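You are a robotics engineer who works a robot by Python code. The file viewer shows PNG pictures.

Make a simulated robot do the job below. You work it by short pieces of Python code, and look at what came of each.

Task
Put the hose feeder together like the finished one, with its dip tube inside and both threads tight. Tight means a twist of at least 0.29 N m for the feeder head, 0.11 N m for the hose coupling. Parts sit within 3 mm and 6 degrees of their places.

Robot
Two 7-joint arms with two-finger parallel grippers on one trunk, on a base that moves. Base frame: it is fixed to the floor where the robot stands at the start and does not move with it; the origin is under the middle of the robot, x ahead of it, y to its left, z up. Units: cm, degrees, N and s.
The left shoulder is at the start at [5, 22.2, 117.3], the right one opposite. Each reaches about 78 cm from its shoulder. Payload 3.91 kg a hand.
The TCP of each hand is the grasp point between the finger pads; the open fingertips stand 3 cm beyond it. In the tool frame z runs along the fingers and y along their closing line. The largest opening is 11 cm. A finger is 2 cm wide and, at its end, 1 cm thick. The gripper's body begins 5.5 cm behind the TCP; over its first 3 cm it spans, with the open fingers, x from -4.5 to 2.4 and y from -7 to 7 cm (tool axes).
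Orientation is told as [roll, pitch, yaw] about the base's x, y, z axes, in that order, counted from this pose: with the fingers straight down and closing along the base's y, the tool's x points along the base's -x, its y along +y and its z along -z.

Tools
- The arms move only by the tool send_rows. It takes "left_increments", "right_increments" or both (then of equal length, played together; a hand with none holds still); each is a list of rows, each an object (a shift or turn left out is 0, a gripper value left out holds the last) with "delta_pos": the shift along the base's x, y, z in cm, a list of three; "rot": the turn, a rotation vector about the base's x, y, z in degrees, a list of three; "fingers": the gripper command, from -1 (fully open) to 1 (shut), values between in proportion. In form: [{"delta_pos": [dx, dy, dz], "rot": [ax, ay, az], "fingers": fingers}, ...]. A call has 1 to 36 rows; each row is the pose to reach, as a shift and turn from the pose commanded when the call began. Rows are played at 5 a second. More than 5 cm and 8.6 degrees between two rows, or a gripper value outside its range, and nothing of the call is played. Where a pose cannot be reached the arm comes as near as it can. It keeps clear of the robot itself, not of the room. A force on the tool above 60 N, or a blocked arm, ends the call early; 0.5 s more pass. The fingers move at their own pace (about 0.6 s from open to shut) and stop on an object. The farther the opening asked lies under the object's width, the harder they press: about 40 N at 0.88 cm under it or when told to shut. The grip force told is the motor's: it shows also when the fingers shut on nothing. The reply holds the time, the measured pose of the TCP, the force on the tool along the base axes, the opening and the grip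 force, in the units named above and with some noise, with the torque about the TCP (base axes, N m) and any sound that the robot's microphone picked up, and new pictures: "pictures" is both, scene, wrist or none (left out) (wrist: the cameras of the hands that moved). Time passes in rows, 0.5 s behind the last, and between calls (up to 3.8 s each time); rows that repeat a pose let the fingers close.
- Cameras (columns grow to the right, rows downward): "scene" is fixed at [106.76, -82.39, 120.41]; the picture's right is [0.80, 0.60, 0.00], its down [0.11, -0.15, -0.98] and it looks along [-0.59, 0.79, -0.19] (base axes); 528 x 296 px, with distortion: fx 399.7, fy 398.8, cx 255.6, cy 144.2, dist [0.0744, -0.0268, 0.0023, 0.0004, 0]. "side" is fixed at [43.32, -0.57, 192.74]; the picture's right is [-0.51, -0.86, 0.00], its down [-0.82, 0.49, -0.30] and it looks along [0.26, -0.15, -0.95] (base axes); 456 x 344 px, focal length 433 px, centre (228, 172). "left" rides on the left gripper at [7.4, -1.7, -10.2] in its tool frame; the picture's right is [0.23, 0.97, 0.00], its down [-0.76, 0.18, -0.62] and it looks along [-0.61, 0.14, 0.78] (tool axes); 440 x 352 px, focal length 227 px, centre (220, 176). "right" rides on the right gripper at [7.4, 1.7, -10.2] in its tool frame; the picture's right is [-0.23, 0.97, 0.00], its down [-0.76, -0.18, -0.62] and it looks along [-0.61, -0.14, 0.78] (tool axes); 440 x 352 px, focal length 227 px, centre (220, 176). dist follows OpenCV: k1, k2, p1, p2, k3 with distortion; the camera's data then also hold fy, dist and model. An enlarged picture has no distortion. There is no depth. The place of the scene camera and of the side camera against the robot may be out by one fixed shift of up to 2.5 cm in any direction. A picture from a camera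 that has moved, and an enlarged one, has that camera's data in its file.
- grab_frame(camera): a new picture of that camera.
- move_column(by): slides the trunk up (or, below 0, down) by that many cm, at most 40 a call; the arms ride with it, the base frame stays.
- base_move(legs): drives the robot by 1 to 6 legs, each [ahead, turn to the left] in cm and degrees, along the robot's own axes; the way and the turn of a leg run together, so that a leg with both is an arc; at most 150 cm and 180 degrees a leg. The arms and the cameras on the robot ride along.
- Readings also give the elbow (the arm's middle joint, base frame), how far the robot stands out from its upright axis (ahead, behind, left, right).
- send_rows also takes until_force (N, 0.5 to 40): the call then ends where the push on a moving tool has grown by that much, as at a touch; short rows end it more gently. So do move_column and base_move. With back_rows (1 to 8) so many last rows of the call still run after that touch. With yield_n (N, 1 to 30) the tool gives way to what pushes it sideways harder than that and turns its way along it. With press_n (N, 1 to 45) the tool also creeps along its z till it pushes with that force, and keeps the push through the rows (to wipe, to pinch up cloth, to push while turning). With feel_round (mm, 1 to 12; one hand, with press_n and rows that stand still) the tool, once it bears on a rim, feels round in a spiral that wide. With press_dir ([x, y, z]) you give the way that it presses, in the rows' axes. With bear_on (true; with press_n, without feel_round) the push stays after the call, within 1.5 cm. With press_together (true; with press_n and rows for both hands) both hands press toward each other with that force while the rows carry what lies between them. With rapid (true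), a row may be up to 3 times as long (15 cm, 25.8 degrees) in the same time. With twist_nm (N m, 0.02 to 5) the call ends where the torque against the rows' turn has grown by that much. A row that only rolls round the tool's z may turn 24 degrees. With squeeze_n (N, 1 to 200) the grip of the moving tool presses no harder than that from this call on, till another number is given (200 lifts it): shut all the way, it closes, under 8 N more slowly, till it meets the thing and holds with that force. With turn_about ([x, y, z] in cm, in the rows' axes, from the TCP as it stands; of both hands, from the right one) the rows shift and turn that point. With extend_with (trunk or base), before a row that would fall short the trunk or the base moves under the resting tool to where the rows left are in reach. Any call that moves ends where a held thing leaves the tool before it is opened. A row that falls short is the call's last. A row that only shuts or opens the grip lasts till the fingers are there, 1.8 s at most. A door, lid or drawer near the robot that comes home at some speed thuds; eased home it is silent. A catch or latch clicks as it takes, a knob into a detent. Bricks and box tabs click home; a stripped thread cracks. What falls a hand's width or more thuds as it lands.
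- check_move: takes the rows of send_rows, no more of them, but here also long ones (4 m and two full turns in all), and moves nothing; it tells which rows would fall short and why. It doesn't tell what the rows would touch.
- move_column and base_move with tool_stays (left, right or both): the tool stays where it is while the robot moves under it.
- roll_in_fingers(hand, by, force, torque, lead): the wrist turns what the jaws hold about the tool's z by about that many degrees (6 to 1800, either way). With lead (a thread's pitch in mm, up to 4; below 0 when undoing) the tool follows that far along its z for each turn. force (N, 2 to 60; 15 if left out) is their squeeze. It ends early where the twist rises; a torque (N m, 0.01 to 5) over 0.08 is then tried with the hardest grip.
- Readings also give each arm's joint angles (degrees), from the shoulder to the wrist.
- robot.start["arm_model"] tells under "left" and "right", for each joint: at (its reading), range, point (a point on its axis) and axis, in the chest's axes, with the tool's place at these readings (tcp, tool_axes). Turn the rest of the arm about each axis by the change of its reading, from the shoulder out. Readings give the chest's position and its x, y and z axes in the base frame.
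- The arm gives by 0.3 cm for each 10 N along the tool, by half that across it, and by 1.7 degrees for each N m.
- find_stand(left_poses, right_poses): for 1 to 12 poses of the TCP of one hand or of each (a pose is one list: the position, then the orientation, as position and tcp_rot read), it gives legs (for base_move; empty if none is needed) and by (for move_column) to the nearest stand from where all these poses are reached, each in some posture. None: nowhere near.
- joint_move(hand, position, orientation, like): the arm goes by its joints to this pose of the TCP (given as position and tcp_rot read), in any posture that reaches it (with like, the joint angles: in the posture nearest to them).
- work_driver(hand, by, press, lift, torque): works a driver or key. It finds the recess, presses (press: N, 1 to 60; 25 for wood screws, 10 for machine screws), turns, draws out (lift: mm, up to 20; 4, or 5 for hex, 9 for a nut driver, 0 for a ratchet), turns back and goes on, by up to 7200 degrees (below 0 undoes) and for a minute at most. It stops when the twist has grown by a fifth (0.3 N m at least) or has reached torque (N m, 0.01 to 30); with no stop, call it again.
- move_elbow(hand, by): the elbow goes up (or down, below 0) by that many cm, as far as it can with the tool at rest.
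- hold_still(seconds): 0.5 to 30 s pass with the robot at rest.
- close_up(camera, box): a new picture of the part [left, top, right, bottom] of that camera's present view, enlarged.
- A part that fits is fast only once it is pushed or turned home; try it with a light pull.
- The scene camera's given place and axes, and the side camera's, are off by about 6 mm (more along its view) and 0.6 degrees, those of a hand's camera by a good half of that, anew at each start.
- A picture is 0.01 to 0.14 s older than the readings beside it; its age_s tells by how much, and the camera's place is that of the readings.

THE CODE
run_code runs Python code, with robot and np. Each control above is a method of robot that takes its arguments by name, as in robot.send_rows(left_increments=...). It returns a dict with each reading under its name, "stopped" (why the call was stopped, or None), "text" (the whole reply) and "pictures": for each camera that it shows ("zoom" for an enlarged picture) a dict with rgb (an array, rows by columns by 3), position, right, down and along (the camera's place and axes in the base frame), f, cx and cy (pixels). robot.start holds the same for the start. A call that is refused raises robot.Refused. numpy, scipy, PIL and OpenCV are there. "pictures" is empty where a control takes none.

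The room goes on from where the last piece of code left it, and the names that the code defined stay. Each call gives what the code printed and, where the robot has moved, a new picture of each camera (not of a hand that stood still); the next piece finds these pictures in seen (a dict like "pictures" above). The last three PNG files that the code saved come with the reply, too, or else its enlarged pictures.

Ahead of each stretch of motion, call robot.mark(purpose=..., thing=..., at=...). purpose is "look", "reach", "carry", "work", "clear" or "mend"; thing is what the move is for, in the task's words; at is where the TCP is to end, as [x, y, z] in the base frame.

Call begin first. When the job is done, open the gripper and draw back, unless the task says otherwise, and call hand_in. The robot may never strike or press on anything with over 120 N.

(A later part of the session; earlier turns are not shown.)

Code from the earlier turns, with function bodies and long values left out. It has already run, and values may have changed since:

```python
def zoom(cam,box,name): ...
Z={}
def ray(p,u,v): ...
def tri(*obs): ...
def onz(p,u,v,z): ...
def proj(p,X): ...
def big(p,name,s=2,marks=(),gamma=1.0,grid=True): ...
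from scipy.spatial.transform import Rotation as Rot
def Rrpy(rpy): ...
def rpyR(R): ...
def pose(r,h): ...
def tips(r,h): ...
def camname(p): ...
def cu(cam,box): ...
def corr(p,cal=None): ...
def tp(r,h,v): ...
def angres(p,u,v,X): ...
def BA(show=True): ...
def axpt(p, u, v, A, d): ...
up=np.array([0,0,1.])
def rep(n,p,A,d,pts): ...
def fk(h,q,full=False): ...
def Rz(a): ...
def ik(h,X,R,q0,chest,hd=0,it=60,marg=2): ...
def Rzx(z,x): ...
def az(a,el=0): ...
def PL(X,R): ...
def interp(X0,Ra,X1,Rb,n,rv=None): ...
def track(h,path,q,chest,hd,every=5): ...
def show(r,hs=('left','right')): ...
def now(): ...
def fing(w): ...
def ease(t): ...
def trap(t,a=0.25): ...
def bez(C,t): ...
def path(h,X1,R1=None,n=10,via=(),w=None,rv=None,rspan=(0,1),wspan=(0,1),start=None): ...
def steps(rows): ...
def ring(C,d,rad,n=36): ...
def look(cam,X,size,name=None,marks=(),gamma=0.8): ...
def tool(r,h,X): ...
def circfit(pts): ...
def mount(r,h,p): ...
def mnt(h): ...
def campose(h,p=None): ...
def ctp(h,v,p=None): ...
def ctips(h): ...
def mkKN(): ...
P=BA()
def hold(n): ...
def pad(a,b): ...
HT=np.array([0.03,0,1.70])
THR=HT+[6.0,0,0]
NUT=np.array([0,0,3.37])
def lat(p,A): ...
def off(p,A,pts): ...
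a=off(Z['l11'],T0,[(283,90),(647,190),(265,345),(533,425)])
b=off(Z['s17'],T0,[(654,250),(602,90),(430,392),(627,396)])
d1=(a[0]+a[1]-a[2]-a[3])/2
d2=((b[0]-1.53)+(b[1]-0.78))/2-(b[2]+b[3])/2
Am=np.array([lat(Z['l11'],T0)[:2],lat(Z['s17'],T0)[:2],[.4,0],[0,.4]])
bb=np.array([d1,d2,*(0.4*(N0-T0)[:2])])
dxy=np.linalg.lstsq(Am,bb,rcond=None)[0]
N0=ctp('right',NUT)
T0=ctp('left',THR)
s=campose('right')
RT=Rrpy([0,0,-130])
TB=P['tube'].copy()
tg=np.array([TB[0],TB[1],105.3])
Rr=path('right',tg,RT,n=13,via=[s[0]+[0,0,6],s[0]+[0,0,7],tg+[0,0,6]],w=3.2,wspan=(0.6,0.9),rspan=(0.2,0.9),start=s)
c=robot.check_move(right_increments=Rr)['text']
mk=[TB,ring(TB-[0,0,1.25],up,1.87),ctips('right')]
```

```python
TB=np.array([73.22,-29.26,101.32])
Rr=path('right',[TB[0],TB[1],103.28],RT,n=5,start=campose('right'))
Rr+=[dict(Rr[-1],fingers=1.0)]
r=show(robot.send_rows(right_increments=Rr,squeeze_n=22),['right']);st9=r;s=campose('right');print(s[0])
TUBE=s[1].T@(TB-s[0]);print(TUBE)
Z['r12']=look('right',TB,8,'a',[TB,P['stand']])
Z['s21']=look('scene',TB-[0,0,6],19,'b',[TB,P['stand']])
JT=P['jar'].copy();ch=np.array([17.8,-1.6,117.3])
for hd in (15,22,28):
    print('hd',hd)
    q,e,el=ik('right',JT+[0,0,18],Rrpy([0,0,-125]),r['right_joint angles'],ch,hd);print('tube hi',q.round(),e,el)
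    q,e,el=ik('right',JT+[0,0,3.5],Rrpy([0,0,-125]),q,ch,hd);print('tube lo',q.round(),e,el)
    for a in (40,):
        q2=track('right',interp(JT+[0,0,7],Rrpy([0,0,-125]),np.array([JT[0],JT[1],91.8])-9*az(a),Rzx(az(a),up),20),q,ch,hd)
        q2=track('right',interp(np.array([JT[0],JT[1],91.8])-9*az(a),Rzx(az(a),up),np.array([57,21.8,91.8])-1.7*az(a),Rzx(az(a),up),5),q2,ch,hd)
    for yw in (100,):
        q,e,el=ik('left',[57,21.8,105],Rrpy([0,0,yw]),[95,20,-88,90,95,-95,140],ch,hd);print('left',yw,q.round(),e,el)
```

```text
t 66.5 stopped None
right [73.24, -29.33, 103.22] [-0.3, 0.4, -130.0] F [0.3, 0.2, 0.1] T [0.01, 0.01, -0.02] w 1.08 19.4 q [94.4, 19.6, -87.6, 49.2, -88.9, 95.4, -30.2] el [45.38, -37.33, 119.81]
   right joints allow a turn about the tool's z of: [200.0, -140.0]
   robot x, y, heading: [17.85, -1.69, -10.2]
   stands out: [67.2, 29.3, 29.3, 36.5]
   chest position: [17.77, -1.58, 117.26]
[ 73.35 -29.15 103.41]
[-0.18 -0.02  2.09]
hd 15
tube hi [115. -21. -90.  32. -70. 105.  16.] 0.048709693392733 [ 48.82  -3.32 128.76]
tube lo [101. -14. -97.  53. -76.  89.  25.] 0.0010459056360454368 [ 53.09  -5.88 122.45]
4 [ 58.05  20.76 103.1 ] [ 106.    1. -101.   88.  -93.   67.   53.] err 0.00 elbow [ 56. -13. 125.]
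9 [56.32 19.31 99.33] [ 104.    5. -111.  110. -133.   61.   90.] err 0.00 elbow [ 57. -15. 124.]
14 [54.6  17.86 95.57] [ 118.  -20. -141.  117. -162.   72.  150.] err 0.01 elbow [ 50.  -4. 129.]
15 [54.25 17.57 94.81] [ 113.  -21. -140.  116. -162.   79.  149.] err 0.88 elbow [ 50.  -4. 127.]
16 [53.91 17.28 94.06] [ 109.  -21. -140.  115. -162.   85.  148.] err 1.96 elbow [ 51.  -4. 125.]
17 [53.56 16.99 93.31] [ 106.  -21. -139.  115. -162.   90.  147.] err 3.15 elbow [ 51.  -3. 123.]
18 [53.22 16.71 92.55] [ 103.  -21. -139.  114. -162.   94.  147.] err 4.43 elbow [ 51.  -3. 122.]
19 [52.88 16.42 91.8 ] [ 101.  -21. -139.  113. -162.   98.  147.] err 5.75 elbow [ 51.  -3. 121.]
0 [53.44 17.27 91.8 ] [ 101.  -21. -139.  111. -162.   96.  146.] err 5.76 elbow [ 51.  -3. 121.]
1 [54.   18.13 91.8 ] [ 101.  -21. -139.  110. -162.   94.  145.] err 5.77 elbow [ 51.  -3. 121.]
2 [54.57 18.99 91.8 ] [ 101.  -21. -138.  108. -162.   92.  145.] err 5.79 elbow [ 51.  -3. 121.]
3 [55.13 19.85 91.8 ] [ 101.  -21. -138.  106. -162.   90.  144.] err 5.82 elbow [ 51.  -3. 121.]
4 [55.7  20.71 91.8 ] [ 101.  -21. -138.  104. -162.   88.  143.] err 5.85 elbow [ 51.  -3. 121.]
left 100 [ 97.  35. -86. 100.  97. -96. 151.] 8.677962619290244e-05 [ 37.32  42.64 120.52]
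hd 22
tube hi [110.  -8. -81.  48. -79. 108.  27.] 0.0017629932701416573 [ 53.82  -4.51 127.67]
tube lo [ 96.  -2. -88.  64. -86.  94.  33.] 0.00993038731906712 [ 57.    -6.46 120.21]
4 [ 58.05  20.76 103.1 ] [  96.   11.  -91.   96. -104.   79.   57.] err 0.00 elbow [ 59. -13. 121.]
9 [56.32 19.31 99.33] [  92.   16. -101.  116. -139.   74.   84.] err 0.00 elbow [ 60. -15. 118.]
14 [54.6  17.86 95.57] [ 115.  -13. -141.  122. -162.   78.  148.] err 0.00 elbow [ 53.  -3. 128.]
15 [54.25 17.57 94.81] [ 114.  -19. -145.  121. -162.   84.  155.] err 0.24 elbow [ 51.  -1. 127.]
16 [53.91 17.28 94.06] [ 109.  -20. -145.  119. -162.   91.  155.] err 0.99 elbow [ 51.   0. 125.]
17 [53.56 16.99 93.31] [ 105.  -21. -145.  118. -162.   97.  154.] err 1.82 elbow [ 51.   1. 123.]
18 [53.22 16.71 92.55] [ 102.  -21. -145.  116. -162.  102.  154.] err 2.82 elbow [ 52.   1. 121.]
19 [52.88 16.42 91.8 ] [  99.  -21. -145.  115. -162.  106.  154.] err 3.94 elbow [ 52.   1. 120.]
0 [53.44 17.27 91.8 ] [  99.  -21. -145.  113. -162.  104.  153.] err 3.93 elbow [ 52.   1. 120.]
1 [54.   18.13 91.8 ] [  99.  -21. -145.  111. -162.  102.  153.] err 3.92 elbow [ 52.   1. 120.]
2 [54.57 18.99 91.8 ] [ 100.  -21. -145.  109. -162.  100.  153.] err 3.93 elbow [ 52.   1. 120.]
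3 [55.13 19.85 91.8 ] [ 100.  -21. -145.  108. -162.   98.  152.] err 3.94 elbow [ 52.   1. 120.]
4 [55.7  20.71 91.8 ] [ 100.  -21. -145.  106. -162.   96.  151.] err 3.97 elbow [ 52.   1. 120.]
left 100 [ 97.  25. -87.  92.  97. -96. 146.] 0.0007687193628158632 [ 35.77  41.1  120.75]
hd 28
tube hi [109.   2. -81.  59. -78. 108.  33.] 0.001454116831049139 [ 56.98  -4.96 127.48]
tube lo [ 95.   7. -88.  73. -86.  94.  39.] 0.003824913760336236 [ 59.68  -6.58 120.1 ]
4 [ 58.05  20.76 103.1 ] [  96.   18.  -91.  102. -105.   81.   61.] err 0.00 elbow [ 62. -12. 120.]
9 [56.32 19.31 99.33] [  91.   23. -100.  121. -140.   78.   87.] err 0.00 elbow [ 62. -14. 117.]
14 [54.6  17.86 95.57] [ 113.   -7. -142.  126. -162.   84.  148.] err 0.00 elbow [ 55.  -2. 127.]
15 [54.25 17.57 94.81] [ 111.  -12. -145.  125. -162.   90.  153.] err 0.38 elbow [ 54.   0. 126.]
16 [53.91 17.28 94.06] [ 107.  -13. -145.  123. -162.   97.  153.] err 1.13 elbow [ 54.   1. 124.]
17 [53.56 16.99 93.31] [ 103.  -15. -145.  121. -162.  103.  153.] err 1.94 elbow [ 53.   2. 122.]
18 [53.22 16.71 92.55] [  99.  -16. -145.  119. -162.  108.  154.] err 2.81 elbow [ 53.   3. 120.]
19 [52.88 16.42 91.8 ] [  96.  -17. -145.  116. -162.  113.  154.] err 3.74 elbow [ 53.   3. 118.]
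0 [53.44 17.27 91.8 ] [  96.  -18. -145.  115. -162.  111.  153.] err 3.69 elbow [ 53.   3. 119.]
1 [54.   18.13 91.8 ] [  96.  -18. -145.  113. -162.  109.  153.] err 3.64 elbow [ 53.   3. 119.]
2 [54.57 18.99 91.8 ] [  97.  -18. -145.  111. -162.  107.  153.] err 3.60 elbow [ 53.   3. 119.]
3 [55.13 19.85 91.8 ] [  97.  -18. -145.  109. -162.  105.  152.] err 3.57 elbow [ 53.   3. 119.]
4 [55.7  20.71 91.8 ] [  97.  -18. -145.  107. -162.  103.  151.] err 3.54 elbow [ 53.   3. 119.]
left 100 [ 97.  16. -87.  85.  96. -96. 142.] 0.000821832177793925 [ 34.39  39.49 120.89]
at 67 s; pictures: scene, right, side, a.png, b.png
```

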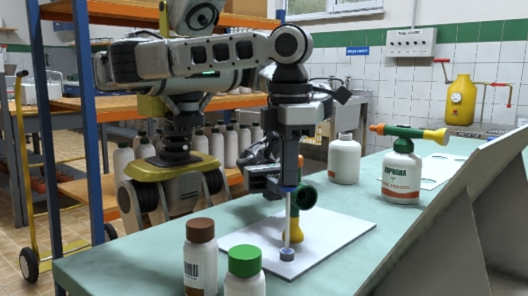

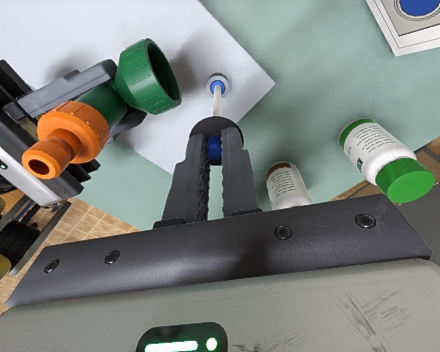

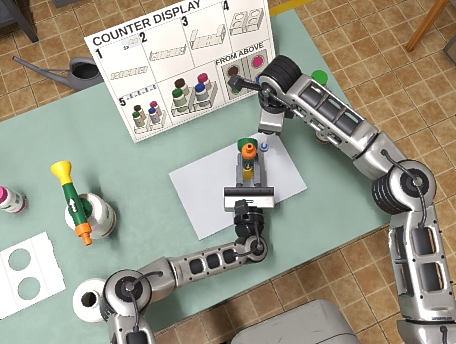

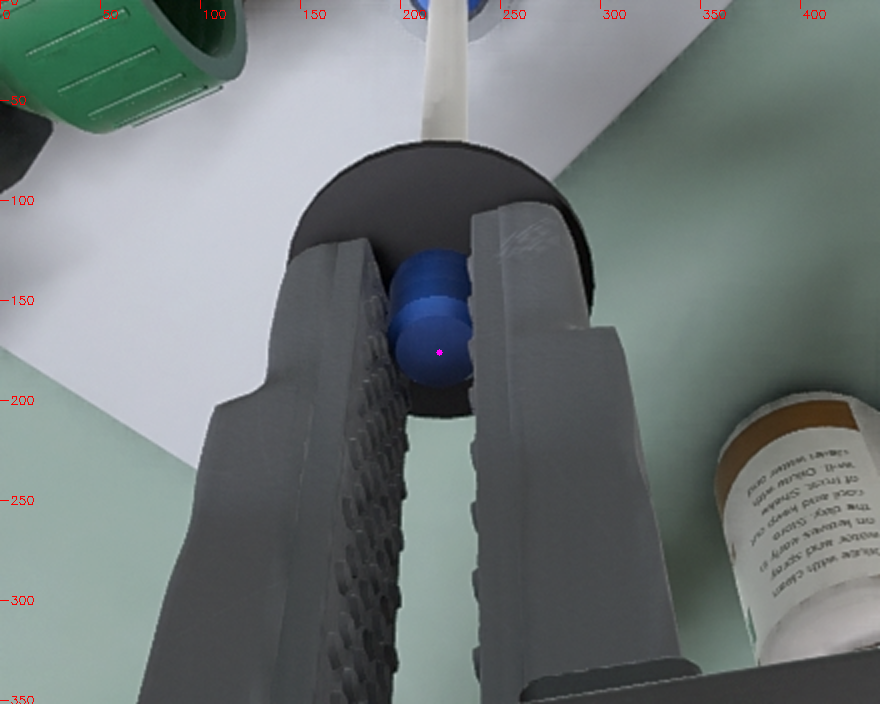

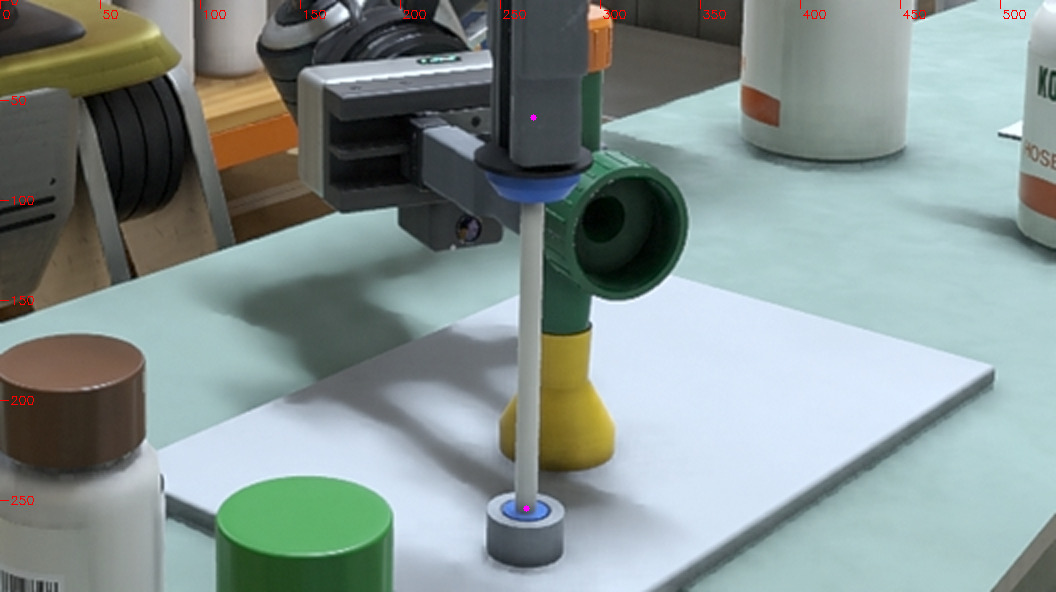

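```python
hd=22
for a in (50,60,70,80):
    for seed in ([75,15,-110,95,-30,-60,0],[62,20,-100,95,-40,-50,0]):
        q,e,el=ik('right',np.array([JT[0],JT[1],91.8])-1.7*az(a),Rzx(az(a),up),seed,ch,hd);print(a,q.round(),round(e,2),el,end=' | ')
        q,e,el=ik('right',np.array([JT[0],JT[1],94])-10*az(a),Rzx(az(a),up),q,ch,hd);print(q.round(),round(e,2),el)
def box(x,y,z,n=4): return np.array([[a,b,c] for a in np.linspace(*x,n) for b in np.linspace(*y,n) for c in np.linspace(*z,n)])
def handpts(h,w):
    cy=1.7 if h=='right' else -1.7
    return np.vstack([box((-1,1),(w/2,w/2+1.4),(-5.5,3)),box((-1,1),(-w/2-1.4,-w/2),(-5.5,3)),box((-2.4,2.4),(-5.5,5.5),(-10.6,-5.5),5),box((-4.5,-2.4),(-1.6,1.6),(-10,-5.5),3),
      np.array([[x,cy+y,z] for x,z in((8.5,-9.3),(10.1,-11.4),(6.3,-11.1),(8,-13.1)) for y in(-1.6,0,1.6)]),*[ring([0,0,z],up,4.5,12) for z in(-13,-16,-19,-22)]])
ex=np.array([1.,0,0])
HEADP=np.vstack([ring(HT+[x,0,0],ex,rr,10) for x,rr in((-9.8,2.1),(-8.9,2.1),(-7,1.2),(-4,1.2),(3,1.3),(4.7,1.6),(6.3,1.6),(8.9,.8))]+[ring(HT+[0,0,4.65],up,2.35,10)])
TUBEP=np.vstack([ring([0,0,3.3],up,1.9,8)]+[ring([0,0,z],up,.7,4) for z in(6,9,12,15,16.8)])
from scipy.spatial.distance import cdist
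def rowsfrom(s,poses): return [{'delta_pos':[float(v) for v in X-s[0]],'rot':[float(v) for v in Rot.from_matrix(R@s[1].T).as_rotvec(degrees=True)]} for X,R in poses]
def posesof(s,rows): return [(s[0]+r.get('delta_pos',[0,0,0]),Rot.from_rotvec(r.get('rot',[0,0,0]),degrees=True).as_matrix()@s[1]) for r in rows]
def slerp(Ra,Rb,t): return Rot.from_rotvec(Rot.from_matrix(Rb@Ra.T).as_rotvec()*t).as_matrix()@Ra
FIN=np.vstack([ring(np.array([68.8,16.8,103.1])+az(-6.6)*d,az(-6.6),rr,8) for d,rr in((0,.8),(2.5,1.6),(4,1.6),(7,1.7),(10,1.7),(14,1.2),(18.6,2.1))]+[ring([77.6,15.8,z],up,4.5,16) for z in(87,90,93,96)])
def JARP(J): return np.vstack([ring([J[0],J[1],z],up,rr,24) for z,rr in((87,4.5),(89,4.5),(91,4.5),(93,4.5),(94.5,4.5),(96.2,4.5),(97.3,4),(100,1.9),(101.3,.6))])
sl=campose('left');sr=campose('right');n=33;Lp=[];Rp=[]
for i in range(1,n+1):
    t=i/n
    Lp.append((bez([sl[0],sl[0]+[0,0,10],[64,-6,116],[62,20,114]],trap(t/0.9,0.15)),slerp(sl[1],Rrpy([0,0,150]),trap((t-0.08)/0.6,0.2))@Rz(-180*trap((t-0.16)/0.84,0.16))))
    Rp.append((bez([sr[0],sr[0]+[0,0,8],sr[0]+[0,0,15],[65.9,-3.6,118.3]],trap((t-0.3)/0.7,0.25)),sr[1]))
Lr=rowsfrom(sl,Lp);Rr=rowsfrom(sr,Rp);print(steps(Lr),steps(Rr))
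LP=np.vstack([handpts('left',2.5),HEADP]);RP=np.vstack([handpts('right',1.1),TUBEP])
for (X,R),(X2,R2) in list(zip(Lp,Rp))[::2]:
    A=X+LP@R.T;B=X2+RP@R2.T;print(X,X2,cdist(A,B).min().round(1),cdist(A,np.vstack([FIN,JARP(JT)])).min().round(1),A[:,2].min().round(1))
track('left',Lp,now()['left_joint angles'],ch,-10.2,4)
print(robot.check_move(left_increments=Lr,right_increments=Rr)['text'])
```

```text
50 [  81.    7. -134.  102.  -30.  -82.  -49.] 0.0 [ 58.54 -11.46 111.05] | [  81.   12. -137.  120.  -34.  -95.  -55.] 0.0 [ 59.32 -14.01 111.5 ]
50 [  71.   14. -122.  102.  -38.  -75.  -59.] 0.0 [ 58.26 -15.22 106.94] | [  71.   21. -126.  120.  -42.  -87.  -66.] 0.0 [ 58.72 -18.82 107.04]
60 [  83.   12. -136.  102.  -40.  -71.  -44.] 0.0 [ 59.37 -13.73 112.05] | [  85.   20. -141.  121.  -45.  -81.  -50.] 0.0 [ 60.25 -18.22 113.36]
60 [  73.   19. -123.  102.  -46.  -63.  -53.] 0.0 [ 58.95 -17.69 107.93] | [  74.   30. -128.  121.  -50.  -71.  -59.] 0.0 [ 59.25 -23.26 108.97]
70 [  84.   15. -137.  100.  -53.  -61.  -36.] 0.0 [ 59.88 -15.67 112.83] | [  89.   27. -143.  118.  -58.  -67.  -40.] 0.0 [ 60.46 -21.78 115.  ]
70 [  74.   23. -123.  100.  -58.  -51.  -44.] 0.0 [ 59.3  -19.73 108.67] | [  77.   37. -128.  118.  -62.  -55.  -49.] 0.0 [ 59.1  -26.78 110.6 ]
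80 [  85.   18. -137.   96.  -68.  -53.  -23.] 0.0 [ 60.13 -17.06 113.27] | [  91.   32. -143.  112.  -74.  -56.  -26.] 0.0 [ 60.32 -24.1  116.07]
80 [  75.   26. -122.   96.  -75.  -41.  -29.] 0.0 [ 59.41 -21.1  109.05] | [  79.   41. -126.  112.  -81.  -42.  -30.] 0.0 [ 58.75 -28.89 111.59]
(np.float64(2.79), np.float64(9.6)) (np.float64(3.16), np.float64(0.0))
[ 68.42 -21.11  96.44] [ 73.35 -29.15 103.41] 2.3 25.0 86.7
[ 68.4  -21.04  97.5 ] [ 73.35 -29.15 103.41] 1.9 25.0 87.7
[ 68.27 -20.57  99.57] [ 73.35 -29.15 103.41] 1.5 25.0 89.6
[ 68.   -19.52 101.86] [ 73.35 -29.15 103.41] 2.1 25.7 91.5
[ 67.6  -17.93 104.07] [ 73.35 -29.15 103.41] 3.6 25.5 93.7
[ 67.11 -15.81 106.14] [ 73.35 -29.15 103.56] 5.6 24.4 96.7
[ 66.54 -13.18 108.05] [ 73.35 -29.15 104.56] 8.1 22.8 100.1
[ 65.91 -10.05 109.77] [ 73.33 -29.09 106.47] 11.4 21.0 103.2
[ 65.25  -6.43 111.26] [ 73.24 -28.78 108.99] 13.5 16.3 104.5
[ 64.57  -2.34 112.49] [ 73.   -27.97 111.35] 15.1 11.8 105.9
[ 63.9    2.22 113.42] [ 72.55 -26.43 113.47] 16.3 9.4 107.0
[ 63.25   7.23 114.02] [ 71.82 -23.92 115.27] 18.1 9.1 107.7
[ 62.65  12.68 114.26] [ 70.74 -20.2  116.7 ] 19.8 6.4 107.9
[ 62.2   17.51 114.16] [ 69.24 -15.04 117.71] 20.4 5.9 107.8
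[ 62.01  19.83 114.01] [ 67.55  -9.25 118.19] 18.8 6.4 107.7
[ 62.  20. 114.] [ 66.34  -5.1  118.3 ] 14.1 5.8 107.6
[ 62.  20. 114.] [ 65.9  -3.6 118.3] 12.5 5.7 107.6
3 [ 68.36 -20.88  98.43] [  79.    4. -114.   91.  -19.  -73.  -65.] err 0.00 elbow [ 55.  15. 111.]
7 [ 67.81 -18.79 102.98] [  88.   11. -104.  103.   10.  -69.  -76.] err 0.00 elbow [ 56.  18. 116.]
11 [ 66.83 -14.56 107.12] [ 91.  18. -87. 105.  47. -76. -73.] err 0.00 elbow [ 56.  21. 118.]
15 [ 65.59  -8.3  110.55] [ 93.  22. -74.  99.  74. -92. -59.] err 0.00 elbow [ 56.  23. 119.]
19 [ 64.24  -0.12 113.  ] [  96.   27.  -70.   92.   93. -110.  -37.] err 0.00 elbow [ 56.  26. 121.]
23 [ 62.95   9.9  114.19] [  99.   43.  -71.  100.  102. -113.  -12.] err 0.00 elbow [ 52.  34. 122.]
27 [ 62.08  19.   114.07] [ 102.   59.  -75.  105.  104. -113.    8.] err 0.00 elbow [ 47.  41. 121.]
31 [ 62.  20. 114.] [ 103.   61.  -76.  105.  104. -113.   27.] err 0.00 elbow [ 46.  41. 121.]
32 [ 62.  20. 114.] [ 103.   61.  -76.  105.  104. -113.   28.] err 0.00 elbow [ 46.  41. 121.]
every row is in reach
at 67 s; pictures: scene, side
```

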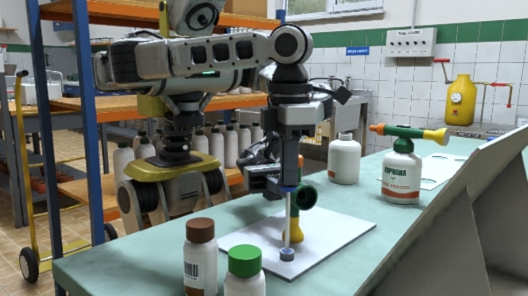

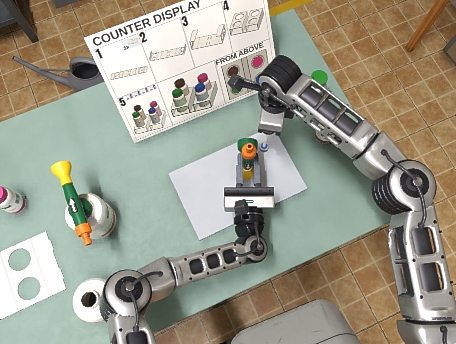

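```python
n=36;Lp=[];Rp=[]
for i in range(1,n+1):
    t=i/n
    Lp.append((bez([sl[0],sl[0]+[-1,3,9],[64,-6,114],[61.5,20,112]],trap(t/0.92,0.15)),slerp(sl[1],Rrpy([0,0,150]),trap((t-0.08)/0.62,0.2))@Rz(-175*trap((t-0.15)/0.85,0.15))))
    Rp.append((bez([sr[0],sr[0]+[0,0,8],sr[0]+[0,0,15],[65.9,-3.6,118.3]],trap((t-0.25)/0.75,0.25)),sr[1]))
Lr=rowsfrom(sl,Lp);Rr=rowsfrom(sr,Rp);print(steps(Lr),steps(Rr))
c=robot.check_move(left_increments=Lr,right_increments=Rr)['text'];print(c);assert c.startswith('every row')
robot.mark(purpose='carry',thing='dip tube and feeder head to the jar',at=[float(JT[0]),float(JT[1]),103.5])
r=show(robot.send_rows(left_increments=Lr,right_increments=Rr))
Z['s22']=look('scene',[63,8,110],30,'a',[ctp('right',TUBE+[0,0,14.6]),JT])
```

```text
(np.float64(2.46), np.float64(8.4)) (np.float64(2.71), np.float64(0.0))
every row is in reach
t 74.2 stopped None
left [61.65, 19.97, 112.04] [0.1, 0.1, -35.0] F [0.0, 0.0, -1.2] T [0.0, -0.01, -0.01] w 2.49 39.8 q [109.8, 62.9, -87.5, 108.0, 105.2, -106.3, 22.5] el [45.47, 42.23, 122.38]
right [65.92, -3.93, 118.3] [-0.3, 0.5, -130.0] F [0.6, -0.1, -0.1] T [0.0, 0.05, -0.04] w 1.08 20.0 q [112.0, -7.0, -83.6, 49.0, -75.1, 106.3, -0.6] el [46.57, -23.92, 128.32]
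   left joints allow a turn about the tool's z of: [190.0, -150.0]
   right joints allow a turn about the tool's z of: [180.0, -170.0]
   robot x, y, heading: [17.85, -1.69, -10.2]
   stands out: [55.4, 29.3, 54.1, 29.3]
   chest position: [17.78, -1.58, 117.29]
at 74 s; pictures: scene, right, left, side, a.png
```

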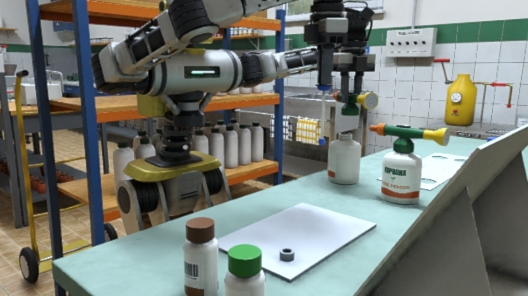

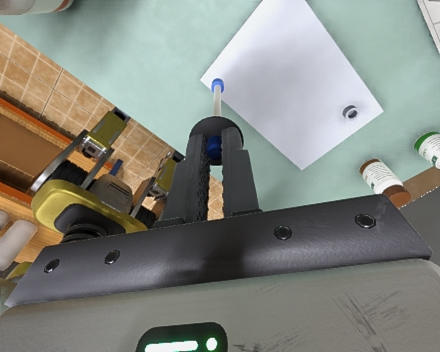

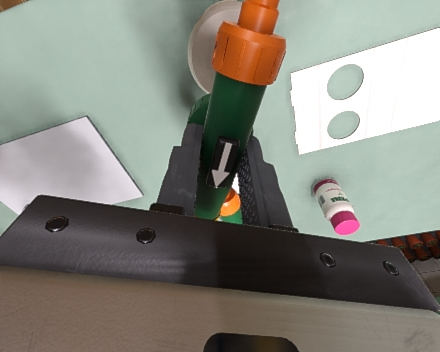

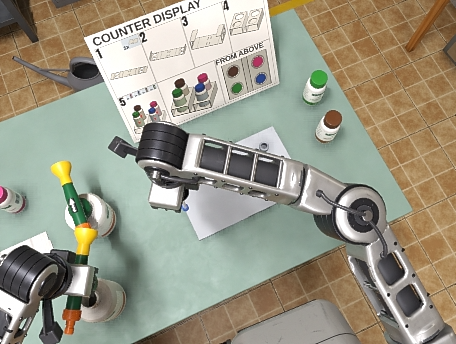

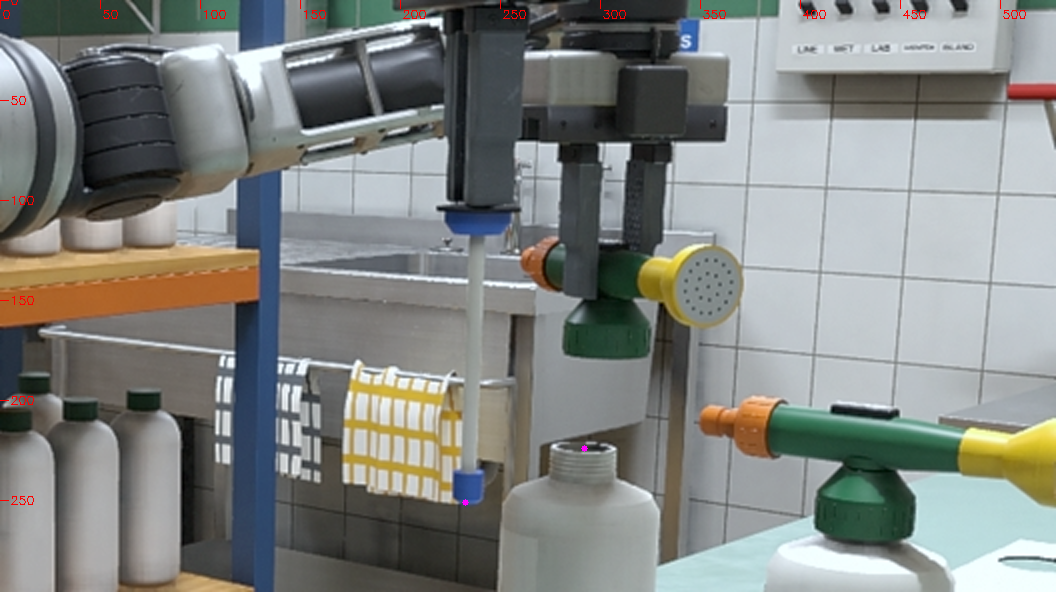

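```python
p=cu('right',[0,70,210,238]);big(corr(p),'a',gamma=0.6,marks=[ring([17.8,-1.6,5],up,29.3,72)])
print(robot.find_stand(right_poses=[PL([JT[0],JT[1],118.3],Rrpy([0,0,-98]))],left_poses=[PL([57,21.8,105],Rrpy([0,0,100]))])['text'])
```

```text
legs: [[0.0, -78.7], [-38.24, 0.0], [0.0, 78.7]]
by: 0.0
at 74 s; pictures: scene, side, a.png
```

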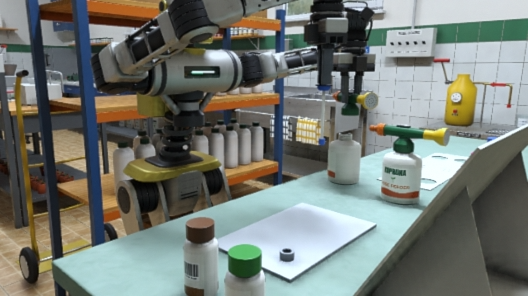

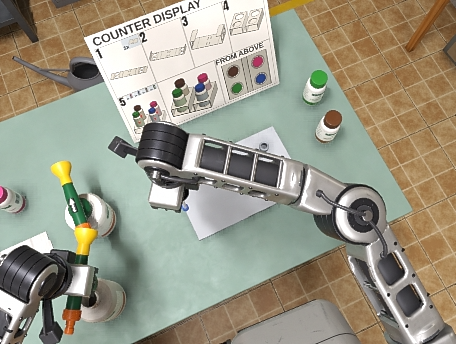

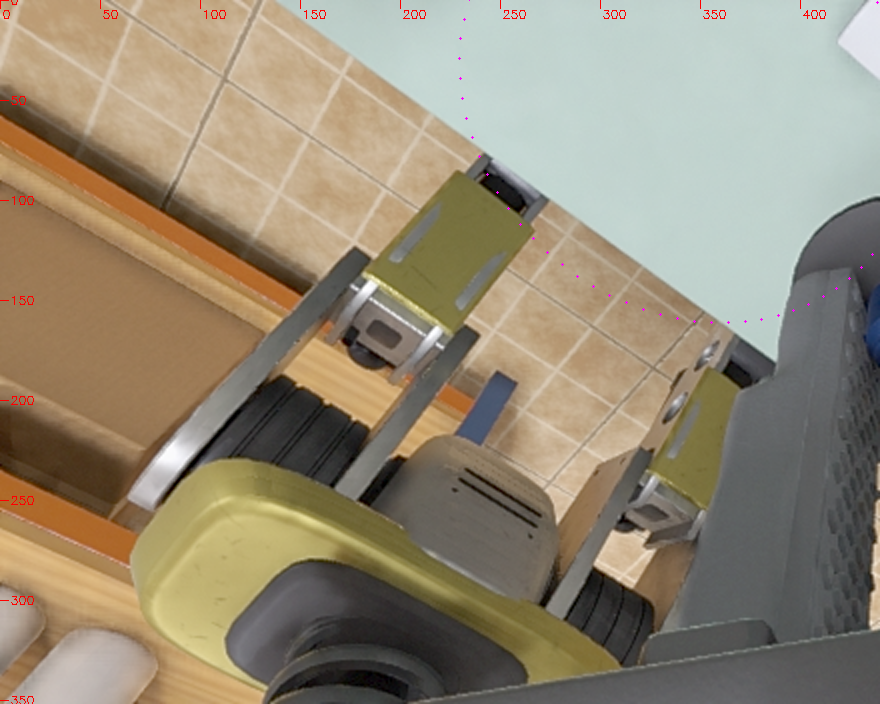

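```python
r=show(robot.base_move(legs=[[0,32]]))
FOOT=TUBE+[0,0,14.6];F0=ctp('right',FOOT);print(F0)
mk=[ring(JT,up,1.58),F0]
Z['r13']=look('right',JT,12,'a',mk)
Z['s23']=look('scene',JT+[0,0,1],10,'b',mk)
```

```text
t 76.2 stopped None
left [43.3, 39.95, 112.06] [0.1, 0.1, -2.8] F [0.3, -0.3, -0.2] T [0.0, -0.03, -0.01] w 2.49 39.7 q [109.7, 62.9, -87.4, 108.1, 105.2, -106.3, 22.6] el [17.7, 50.06, 122.38]
right [59.71, 22.12, 118.23] [-0.4, 0.5, -97.9] F [-0.1, 0.0, -0.2] T [0.02, -0.01, -0.01] w 1.08 19.5 q [112.0, -7.1, -83.6, 48.9, -75.1, 106.3, -0.6] el [53.68, -4.93, 128.22]
   robot x, y, heading: [17.7, -1.89, 22.2]
   stands out: [55.5, 29.3, 54.1, 29.3]
   chest position: [17.81, -1.61, 117.24]
[ 59.6   22.13 101.49]
at 76 s; pictures: scene, right, left, side, a.png, b.png
```

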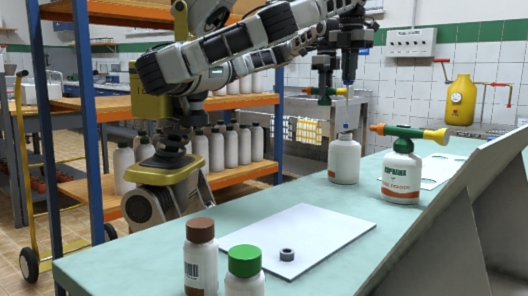

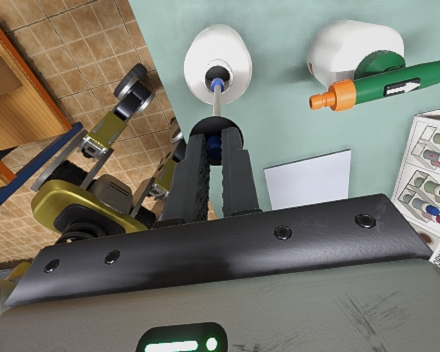

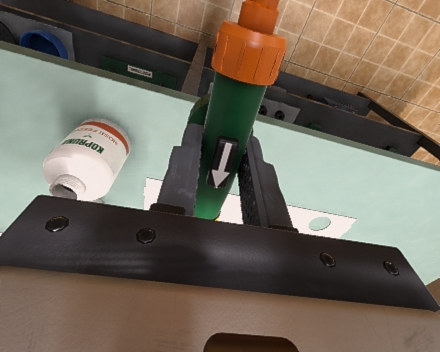

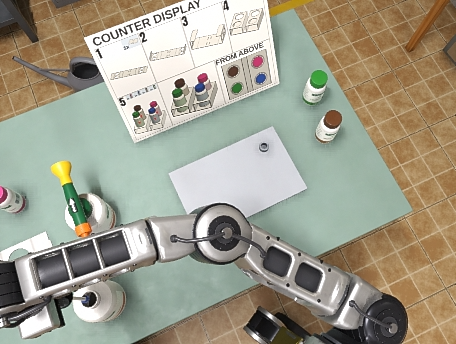

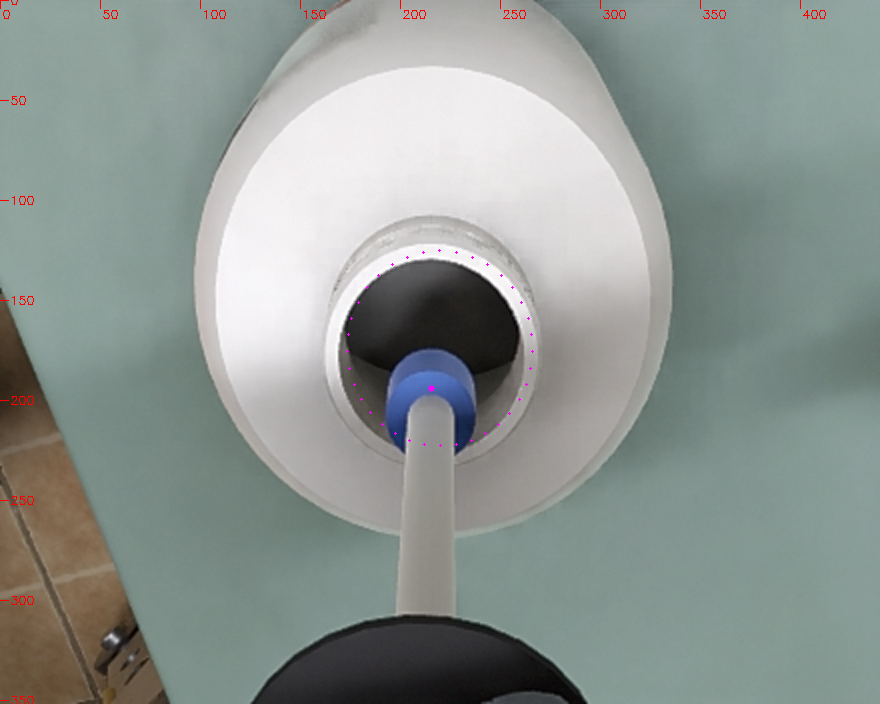

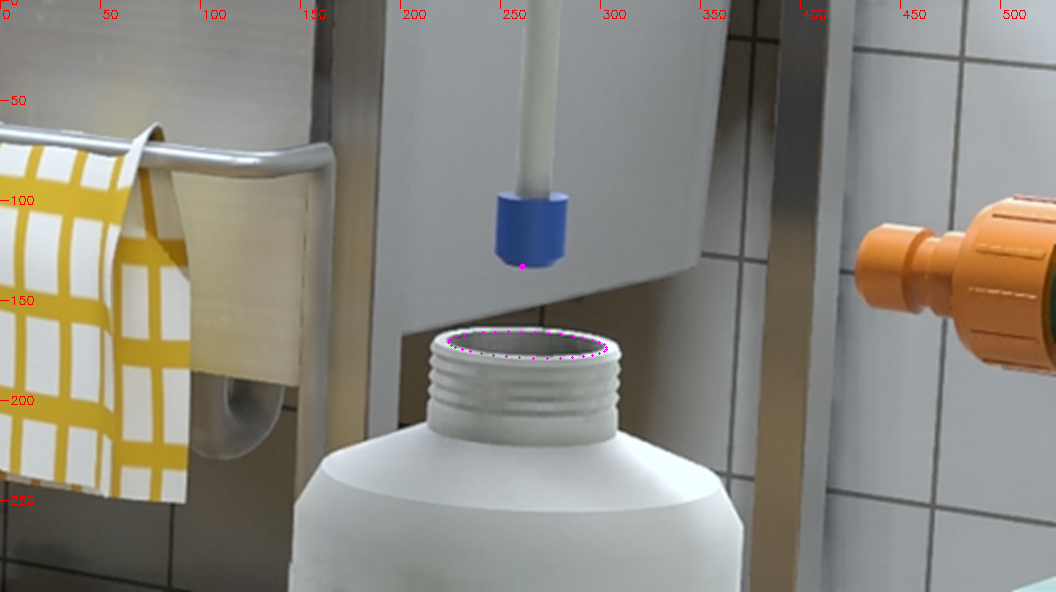

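```python
c=circfit([onz(corr(Z['r13']),u/2,v/2,JT[2]) for u,v in [(431,259),(338,356),(526,356),(365,425),(498,425),(365,288),(497,286)]]);print(c,JT)
J2=np.array([*(c[:2]+JT[:2])/2,JT[2]])
RT2=Rrpy([0,0,-90]);s=campose('right');tg=J2+[0,0,1.42+1.3]-RT2@TUBE
Rr=path('right',tg,RT2,n=14,start=s)
r=show(robot.send_rows(right_increments=Rr),['right'])
PLG=ctp('right',TUBE+[0,0,1.3]);print(PLG,J2)
mk=[ring(J2,up,1.87),ring(PLG,up,1.87)]
Z['s24']=look('scene',JT+[0,0,1],8,'a',mk)
Z['l15']=look('left',JT+[0,0,0],8,'b',mk)
Z['t12']=look('side',JT+[0,0,0],10,'c',mk)
```

```text
[59.59 22.13  1.6 ] [59.77 22.2  99.87]
t 79.3 stopped None
right [59.63, 22.36, 104.75] [0.1, 0.0, -89.9] F [0.3, 0.4, 0.0] T [0.0, 0.02, -0.01] w 1.08 19.2 q [98.6, -2.3, -90.2, 63.5, -82.1, 93.3, -1.8] el [56.53, -6.54, 122.03]
   right joints allow a turn about the tool's z of: [170.0, -170.0]
   robot x, y, heading: [17.7, -1.88, 22.3]
   stands out: [54.6, 29.3, 54.1, 29.3]
   chest position: [17.78, -1.58, 117.24]
[ 59.57  22.25 101.28] [59.68 22.17 99.87]
at 79 s; pictures: scene, right, side, a.png, b.png, c.png
```

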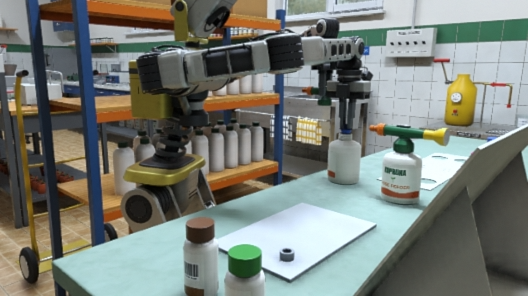

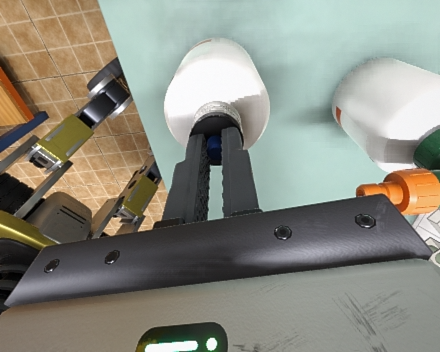

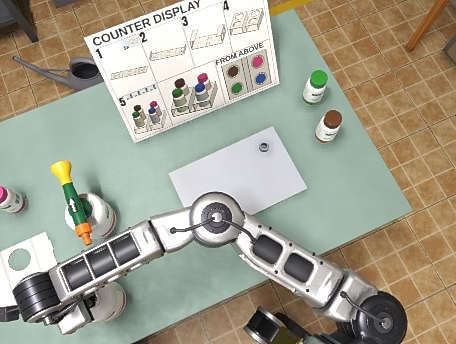

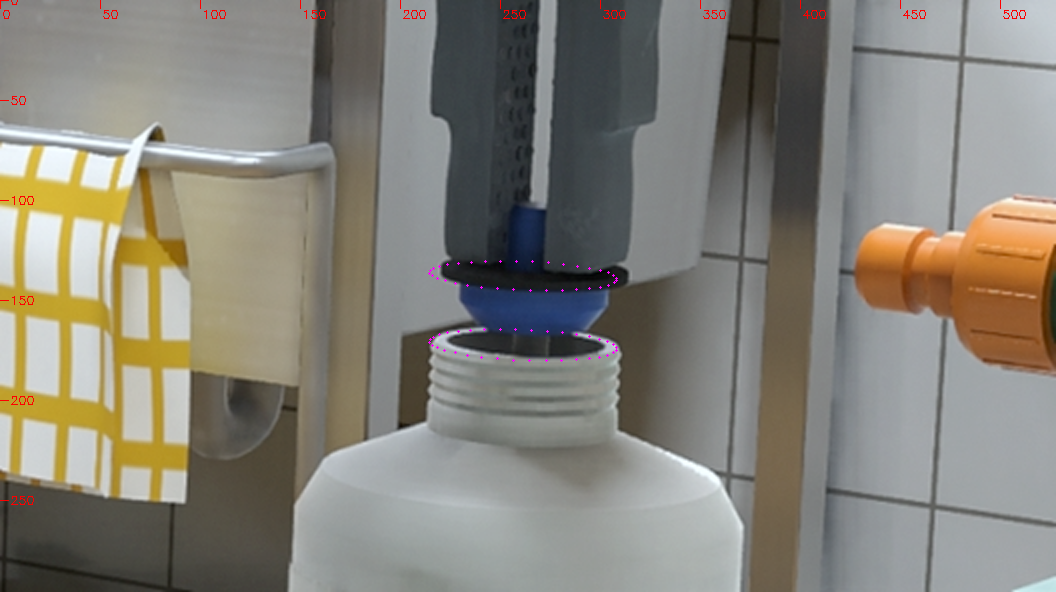

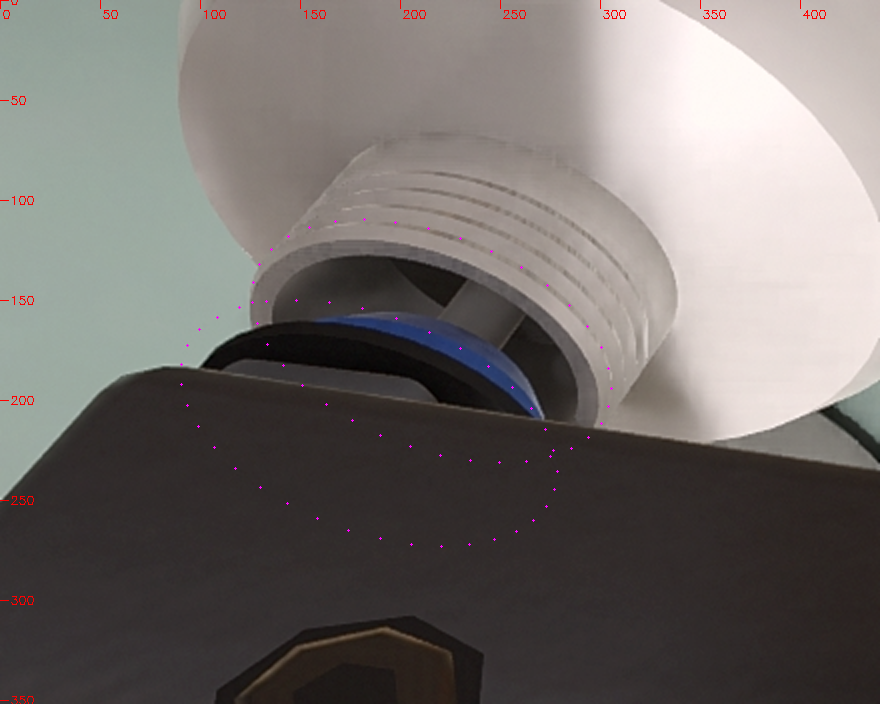

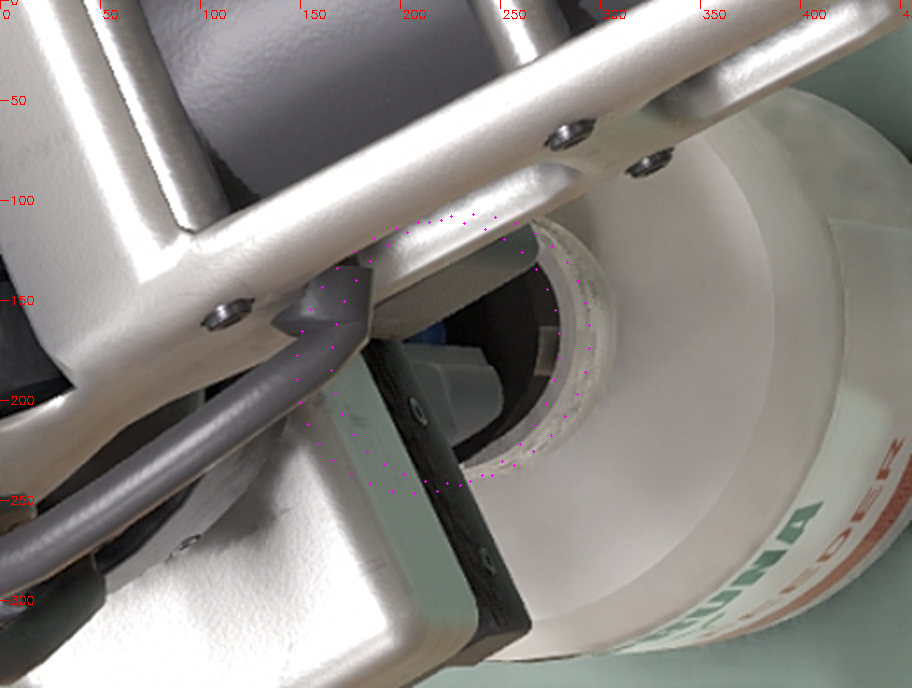

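```python
Rr=[{'delta_pos':[-0.1,-0.1,-z]} for z in (0.2,0.45,0.7,0.9,1.05,1.2,1.35,1.5,1.65,1.8,1.95)]
r=show(robot.send_rows(right_increments=Rr,until_force=6),['right'])
PLG=ctp('right',TUBE+[0,0,1.3]);print(PLG,J2)
Z['s25']=look('scene',JT+[0,0,1],8,'a')
Z['r14']=look('right',JT+[0,0,0],8,'b',[ring(J2,up,1.87)])
```

```text
t 81.9 stopped stopped in row 10 (right hand): the force on the tool changed by as much as was asked; the commanded pose now lies on the row's line, as far along as the tool got
right [59.59, 22.29, 103.2] [0.1, 0.1, -90.0] F [0.9, -0.6, -0.2] T [-0.03, 0.01, 0.03] w 1.08 19.7 q [97.4, -1.7, -91.0, 64.7, -82.8, 92.0, -1.3] el [56.87, -6.64, 121.01]
   right joints allow a turn about the tool's z of: [170.0, -170.0]
   robot x, y, heading: [17.7, -1.88, 22.3]
   stands out: [54.5, 29.3, 54.1, 29.3]
   chest position: [17.78, -1.58, 117.24]
   stopped in row 10 (right hand): the force on the tool changed by as much as was asked; the commanded pose now lies on the row's line, as far along as the tool got
[ 59.59  22.11 100.02] [59.68 22.17 99.87]
at 82 s; pictures: scene, right, side, a.png, b.png
```

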